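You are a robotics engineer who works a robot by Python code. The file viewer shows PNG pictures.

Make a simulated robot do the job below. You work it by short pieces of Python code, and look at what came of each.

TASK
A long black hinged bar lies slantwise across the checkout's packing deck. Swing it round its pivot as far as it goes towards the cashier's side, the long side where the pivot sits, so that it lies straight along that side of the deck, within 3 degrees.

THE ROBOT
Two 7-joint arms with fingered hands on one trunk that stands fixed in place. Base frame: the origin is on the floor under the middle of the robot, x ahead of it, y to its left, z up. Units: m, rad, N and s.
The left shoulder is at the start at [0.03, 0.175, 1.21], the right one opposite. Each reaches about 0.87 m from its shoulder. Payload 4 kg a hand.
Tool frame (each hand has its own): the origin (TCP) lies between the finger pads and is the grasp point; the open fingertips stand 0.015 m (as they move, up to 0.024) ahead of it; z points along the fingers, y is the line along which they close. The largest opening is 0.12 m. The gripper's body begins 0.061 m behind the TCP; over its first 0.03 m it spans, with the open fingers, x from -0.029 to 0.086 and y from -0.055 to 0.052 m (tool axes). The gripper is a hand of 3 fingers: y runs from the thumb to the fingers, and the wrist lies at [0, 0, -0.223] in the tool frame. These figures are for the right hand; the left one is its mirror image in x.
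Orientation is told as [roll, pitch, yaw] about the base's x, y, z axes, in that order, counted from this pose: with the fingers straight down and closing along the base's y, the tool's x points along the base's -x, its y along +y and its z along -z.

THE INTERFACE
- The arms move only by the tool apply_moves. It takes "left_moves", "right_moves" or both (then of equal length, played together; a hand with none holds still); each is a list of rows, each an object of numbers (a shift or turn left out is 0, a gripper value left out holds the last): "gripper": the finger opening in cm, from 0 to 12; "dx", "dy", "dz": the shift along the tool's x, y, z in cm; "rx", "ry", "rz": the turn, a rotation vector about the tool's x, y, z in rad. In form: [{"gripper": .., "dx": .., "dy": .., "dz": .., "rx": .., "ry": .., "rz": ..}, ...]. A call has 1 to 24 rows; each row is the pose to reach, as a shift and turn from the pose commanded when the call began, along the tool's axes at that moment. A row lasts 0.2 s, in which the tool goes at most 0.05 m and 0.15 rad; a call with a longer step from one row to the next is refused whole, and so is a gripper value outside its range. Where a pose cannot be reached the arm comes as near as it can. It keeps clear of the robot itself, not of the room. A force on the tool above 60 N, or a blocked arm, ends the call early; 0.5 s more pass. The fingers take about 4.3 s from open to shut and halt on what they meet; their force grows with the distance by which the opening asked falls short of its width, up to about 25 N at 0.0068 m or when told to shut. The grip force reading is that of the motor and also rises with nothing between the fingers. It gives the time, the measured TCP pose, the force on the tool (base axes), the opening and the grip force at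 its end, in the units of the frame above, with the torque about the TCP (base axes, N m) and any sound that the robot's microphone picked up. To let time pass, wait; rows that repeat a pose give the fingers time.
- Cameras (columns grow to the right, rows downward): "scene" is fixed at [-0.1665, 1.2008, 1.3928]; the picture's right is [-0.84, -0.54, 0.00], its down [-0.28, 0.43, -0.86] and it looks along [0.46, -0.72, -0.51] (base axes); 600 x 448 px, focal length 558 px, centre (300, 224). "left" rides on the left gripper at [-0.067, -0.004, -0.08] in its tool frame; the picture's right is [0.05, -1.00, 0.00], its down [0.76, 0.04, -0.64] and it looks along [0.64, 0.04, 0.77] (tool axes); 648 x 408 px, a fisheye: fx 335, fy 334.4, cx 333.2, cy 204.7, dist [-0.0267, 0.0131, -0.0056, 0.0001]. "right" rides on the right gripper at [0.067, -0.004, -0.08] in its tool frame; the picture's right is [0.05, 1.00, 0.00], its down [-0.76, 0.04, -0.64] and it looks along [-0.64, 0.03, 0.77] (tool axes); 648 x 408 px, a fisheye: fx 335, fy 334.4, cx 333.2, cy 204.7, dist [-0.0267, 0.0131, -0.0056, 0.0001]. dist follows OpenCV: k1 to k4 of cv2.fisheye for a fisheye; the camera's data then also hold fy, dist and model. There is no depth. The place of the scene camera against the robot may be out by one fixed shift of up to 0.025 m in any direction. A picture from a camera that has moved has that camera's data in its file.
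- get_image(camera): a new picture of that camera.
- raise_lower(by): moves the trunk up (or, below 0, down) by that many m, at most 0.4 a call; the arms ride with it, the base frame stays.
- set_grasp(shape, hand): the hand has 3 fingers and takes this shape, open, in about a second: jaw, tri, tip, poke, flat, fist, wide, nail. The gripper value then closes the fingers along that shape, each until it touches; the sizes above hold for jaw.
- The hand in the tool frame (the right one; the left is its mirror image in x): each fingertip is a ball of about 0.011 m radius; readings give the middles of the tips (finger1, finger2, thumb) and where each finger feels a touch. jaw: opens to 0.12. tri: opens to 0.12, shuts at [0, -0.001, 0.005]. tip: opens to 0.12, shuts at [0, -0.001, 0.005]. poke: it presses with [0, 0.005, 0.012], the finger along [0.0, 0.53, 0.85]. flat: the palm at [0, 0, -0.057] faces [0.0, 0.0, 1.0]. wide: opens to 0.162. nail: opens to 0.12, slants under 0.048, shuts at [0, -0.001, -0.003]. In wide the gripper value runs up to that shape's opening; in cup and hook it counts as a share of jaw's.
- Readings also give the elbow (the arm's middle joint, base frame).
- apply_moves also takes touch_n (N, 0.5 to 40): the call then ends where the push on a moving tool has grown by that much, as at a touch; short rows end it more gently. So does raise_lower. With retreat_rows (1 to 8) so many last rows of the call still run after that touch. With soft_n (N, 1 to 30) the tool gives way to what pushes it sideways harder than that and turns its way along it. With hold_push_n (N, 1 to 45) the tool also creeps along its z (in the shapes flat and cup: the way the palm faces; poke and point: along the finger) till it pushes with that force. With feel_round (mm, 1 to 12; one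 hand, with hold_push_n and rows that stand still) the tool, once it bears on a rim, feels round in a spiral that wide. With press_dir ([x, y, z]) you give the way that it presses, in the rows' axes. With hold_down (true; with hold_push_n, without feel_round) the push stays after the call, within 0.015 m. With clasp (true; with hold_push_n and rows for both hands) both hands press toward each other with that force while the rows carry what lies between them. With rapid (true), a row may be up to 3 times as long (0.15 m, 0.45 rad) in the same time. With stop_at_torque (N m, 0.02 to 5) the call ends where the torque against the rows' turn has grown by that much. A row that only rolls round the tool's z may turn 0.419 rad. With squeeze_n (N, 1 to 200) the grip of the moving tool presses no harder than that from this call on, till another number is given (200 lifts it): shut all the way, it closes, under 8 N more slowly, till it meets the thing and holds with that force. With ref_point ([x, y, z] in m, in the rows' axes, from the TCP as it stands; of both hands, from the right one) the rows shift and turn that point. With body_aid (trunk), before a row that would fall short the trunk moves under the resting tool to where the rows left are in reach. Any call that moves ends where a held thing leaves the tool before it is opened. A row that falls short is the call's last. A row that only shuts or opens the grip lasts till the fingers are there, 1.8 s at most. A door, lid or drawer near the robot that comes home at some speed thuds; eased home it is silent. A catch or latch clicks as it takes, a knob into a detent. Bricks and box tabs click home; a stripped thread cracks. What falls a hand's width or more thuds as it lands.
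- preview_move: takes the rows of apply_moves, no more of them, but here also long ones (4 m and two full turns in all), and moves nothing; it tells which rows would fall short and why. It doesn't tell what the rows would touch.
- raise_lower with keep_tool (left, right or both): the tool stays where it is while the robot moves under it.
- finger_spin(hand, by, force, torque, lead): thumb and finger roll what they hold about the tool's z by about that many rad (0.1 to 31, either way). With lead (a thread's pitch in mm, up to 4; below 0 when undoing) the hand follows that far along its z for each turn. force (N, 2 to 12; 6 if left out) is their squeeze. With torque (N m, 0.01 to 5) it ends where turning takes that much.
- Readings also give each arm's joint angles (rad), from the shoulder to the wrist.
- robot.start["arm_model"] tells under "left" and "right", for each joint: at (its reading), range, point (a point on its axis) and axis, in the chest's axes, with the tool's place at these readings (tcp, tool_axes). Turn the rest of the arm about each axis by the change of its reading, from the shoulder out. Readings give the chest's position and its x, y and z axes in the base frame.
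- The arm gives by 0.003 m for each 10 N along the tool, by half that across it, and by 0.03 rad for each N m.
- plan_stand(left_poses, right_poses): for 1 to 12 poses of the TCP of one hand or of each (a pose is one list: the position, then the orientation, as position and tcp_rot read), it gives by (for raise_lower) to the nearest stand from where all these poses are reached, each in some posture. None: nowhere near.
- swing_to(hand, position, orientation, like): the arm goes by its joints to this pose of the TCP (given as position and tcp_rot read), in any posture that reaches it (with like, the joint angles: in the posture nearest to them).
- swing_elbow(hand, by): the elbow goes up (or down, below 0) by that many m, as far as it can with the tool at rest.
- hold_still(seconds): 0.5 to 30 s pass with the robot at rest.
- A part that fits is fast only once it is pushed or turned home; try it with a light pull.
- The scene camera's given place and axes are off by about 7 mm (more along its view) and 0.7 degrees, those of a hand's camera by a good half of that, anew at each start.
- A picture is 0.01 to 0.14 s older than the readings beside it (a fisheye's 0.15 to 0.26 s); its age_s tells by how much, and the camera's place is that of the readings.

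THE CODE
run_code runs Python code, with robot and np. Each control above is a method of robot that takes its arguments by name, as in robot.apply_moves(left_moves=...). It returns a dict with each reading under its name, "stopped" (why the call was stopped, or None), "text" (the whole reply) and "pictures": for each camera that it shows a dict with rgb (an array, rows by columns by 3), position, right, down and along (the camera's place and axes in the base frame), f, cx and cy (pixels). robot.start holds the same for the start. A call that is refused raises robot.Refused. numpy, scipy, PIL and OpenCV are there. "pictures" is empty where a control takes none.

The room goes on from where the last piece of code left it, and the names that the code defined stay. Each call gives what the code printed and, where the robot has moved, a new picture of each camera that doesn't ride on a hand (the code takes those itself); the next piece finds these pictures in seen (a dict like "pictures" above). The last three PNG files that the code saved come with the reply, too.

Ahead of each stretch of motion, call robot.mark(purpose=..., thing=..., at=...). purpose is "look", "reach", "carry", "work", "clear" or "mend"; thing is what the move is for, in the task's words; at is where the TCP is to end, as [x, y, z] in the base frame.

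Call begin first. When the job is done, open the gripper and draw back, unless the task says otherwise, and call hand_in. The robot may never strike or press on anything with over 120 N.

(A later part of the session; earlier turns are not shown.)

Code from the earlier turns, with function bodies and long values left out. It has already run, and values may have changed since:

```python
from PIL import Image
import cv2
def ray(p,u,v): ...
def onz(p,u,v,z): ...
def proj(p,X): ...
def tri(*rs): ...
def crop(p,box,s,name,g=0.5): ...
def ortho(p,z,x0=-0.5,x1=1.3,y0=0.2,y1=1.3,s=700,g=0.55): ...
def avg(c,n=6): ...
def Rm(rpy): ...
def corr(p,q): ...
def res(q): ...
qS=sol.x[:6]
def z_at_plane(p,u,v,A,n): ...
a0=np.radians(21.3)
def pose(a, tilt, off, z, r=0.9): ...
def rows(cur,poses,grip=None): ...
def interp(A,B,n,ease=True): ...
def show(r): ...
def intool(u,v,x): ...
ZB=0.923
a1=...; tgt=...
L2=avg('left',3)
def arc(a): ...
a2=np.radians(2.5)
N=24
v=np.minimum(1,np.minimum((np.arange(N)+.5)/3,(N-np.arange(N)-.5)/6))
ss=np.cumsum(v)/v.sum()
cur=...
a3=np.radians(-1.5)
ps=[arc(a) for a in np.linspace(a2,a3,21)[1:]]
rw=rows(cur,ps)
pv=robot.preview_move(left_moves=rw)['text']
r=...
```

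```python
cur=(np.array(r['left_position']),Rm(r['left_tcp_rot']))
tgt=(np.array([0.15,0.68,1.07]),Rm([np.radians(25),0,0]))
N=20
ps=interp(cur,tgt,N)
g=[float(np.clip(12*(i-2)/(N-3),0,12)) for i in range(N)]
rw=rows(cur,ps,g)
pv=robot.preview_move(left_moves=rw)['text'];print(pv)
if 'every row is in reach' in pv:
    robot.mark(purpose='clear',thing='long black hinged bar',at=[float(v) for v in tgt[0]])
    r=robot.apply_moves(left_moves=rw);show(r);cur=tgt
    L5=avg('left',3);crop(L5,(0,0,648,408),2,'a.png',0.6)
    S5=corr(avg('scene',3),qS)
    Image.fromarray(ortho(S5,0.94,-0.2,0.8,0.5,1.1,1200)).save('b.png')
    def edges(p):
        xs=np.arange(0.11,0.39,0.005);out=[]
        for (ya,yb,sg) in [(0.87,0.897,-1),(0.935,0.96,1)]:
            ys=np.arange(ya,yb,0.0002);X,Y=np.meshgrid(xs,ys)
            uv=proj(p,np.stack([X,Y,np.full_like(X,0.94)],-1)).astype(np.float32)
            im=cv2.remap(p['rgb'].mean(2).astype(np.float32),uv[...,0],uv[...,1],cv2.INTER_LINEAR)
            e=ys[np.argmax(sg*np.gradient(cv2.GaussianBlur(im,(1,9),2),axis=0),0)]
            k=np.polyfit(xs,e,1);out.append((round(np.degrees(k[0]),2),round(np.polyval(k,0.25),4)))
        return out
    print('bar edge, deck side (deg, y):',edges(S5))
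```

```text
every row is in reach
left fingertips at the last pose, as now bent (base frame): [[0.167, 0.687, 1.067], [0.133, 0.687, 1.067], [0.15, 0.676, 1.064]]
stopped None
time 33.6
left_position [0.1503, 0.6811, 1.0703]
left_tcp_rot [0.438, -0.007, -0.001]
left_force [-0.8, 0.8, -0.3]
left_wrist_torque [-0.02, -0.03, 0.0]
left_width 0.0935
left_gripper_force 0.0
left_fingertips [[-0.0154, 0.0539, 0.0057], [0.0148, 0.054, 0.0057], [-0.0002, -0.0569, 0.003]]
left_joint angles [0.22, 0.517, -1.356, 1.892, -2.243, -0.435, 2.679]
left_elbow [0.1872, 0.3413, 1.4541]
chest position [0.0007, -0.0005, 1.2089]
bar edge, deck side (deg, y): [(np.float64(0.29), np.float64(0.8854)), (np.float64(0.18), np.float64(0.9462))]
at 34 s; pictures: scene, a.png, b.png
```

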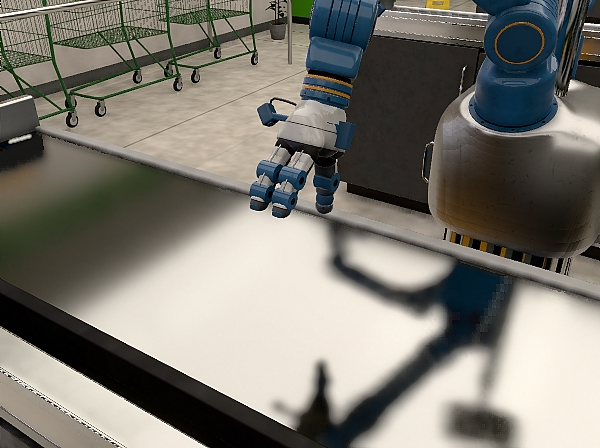

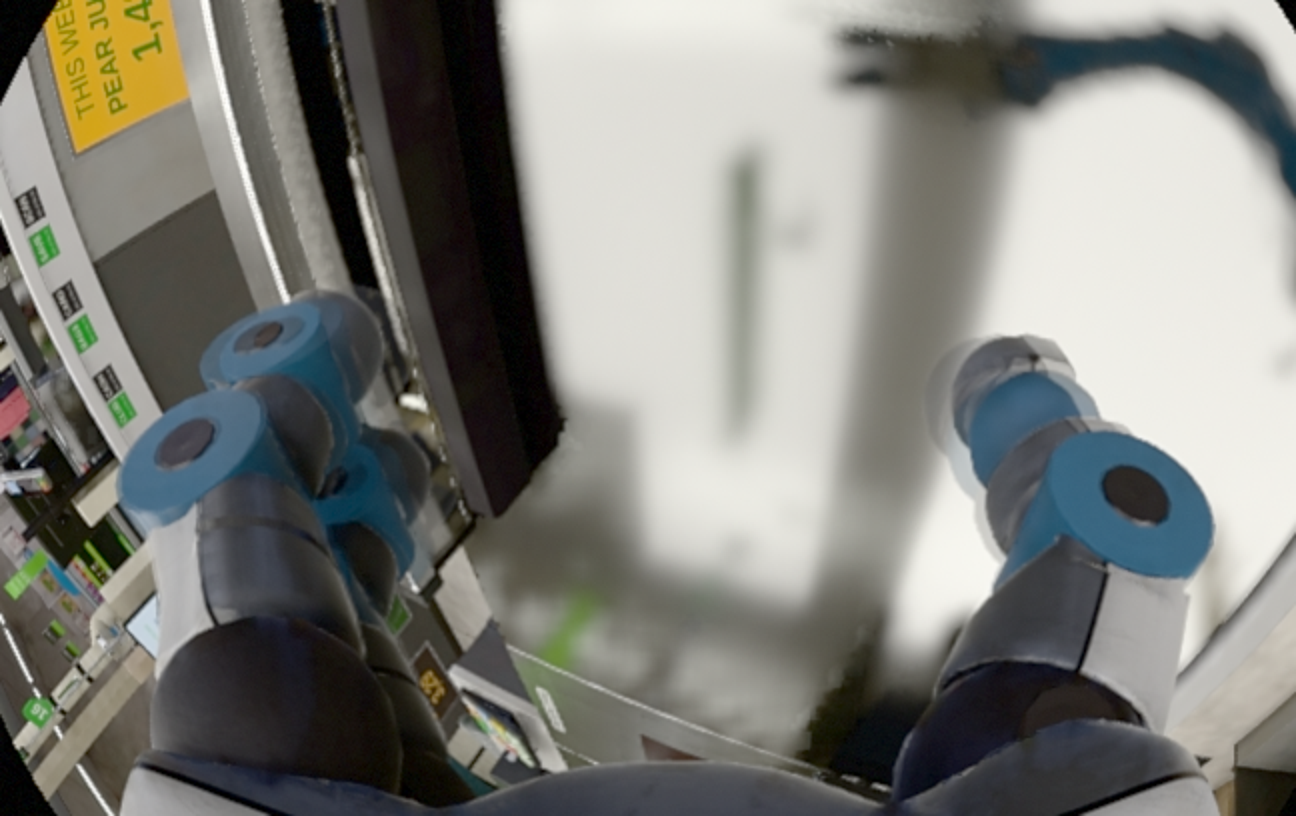

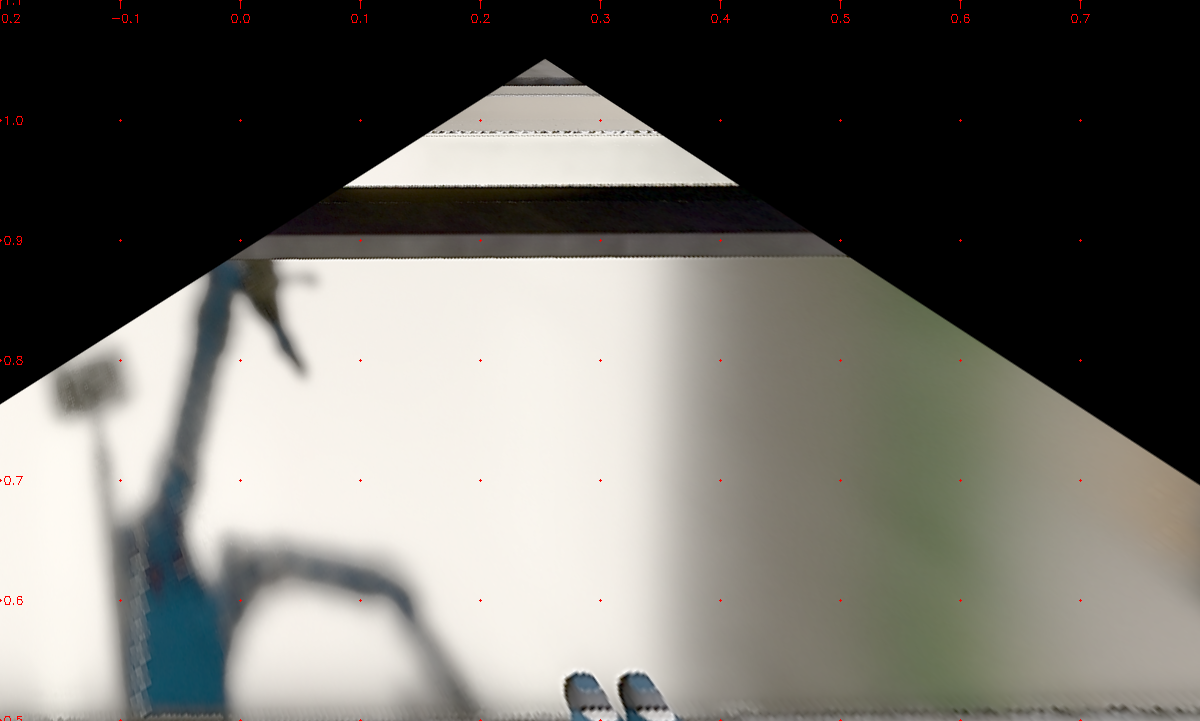

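Request:
hand_in()

```text
Handed in.
```

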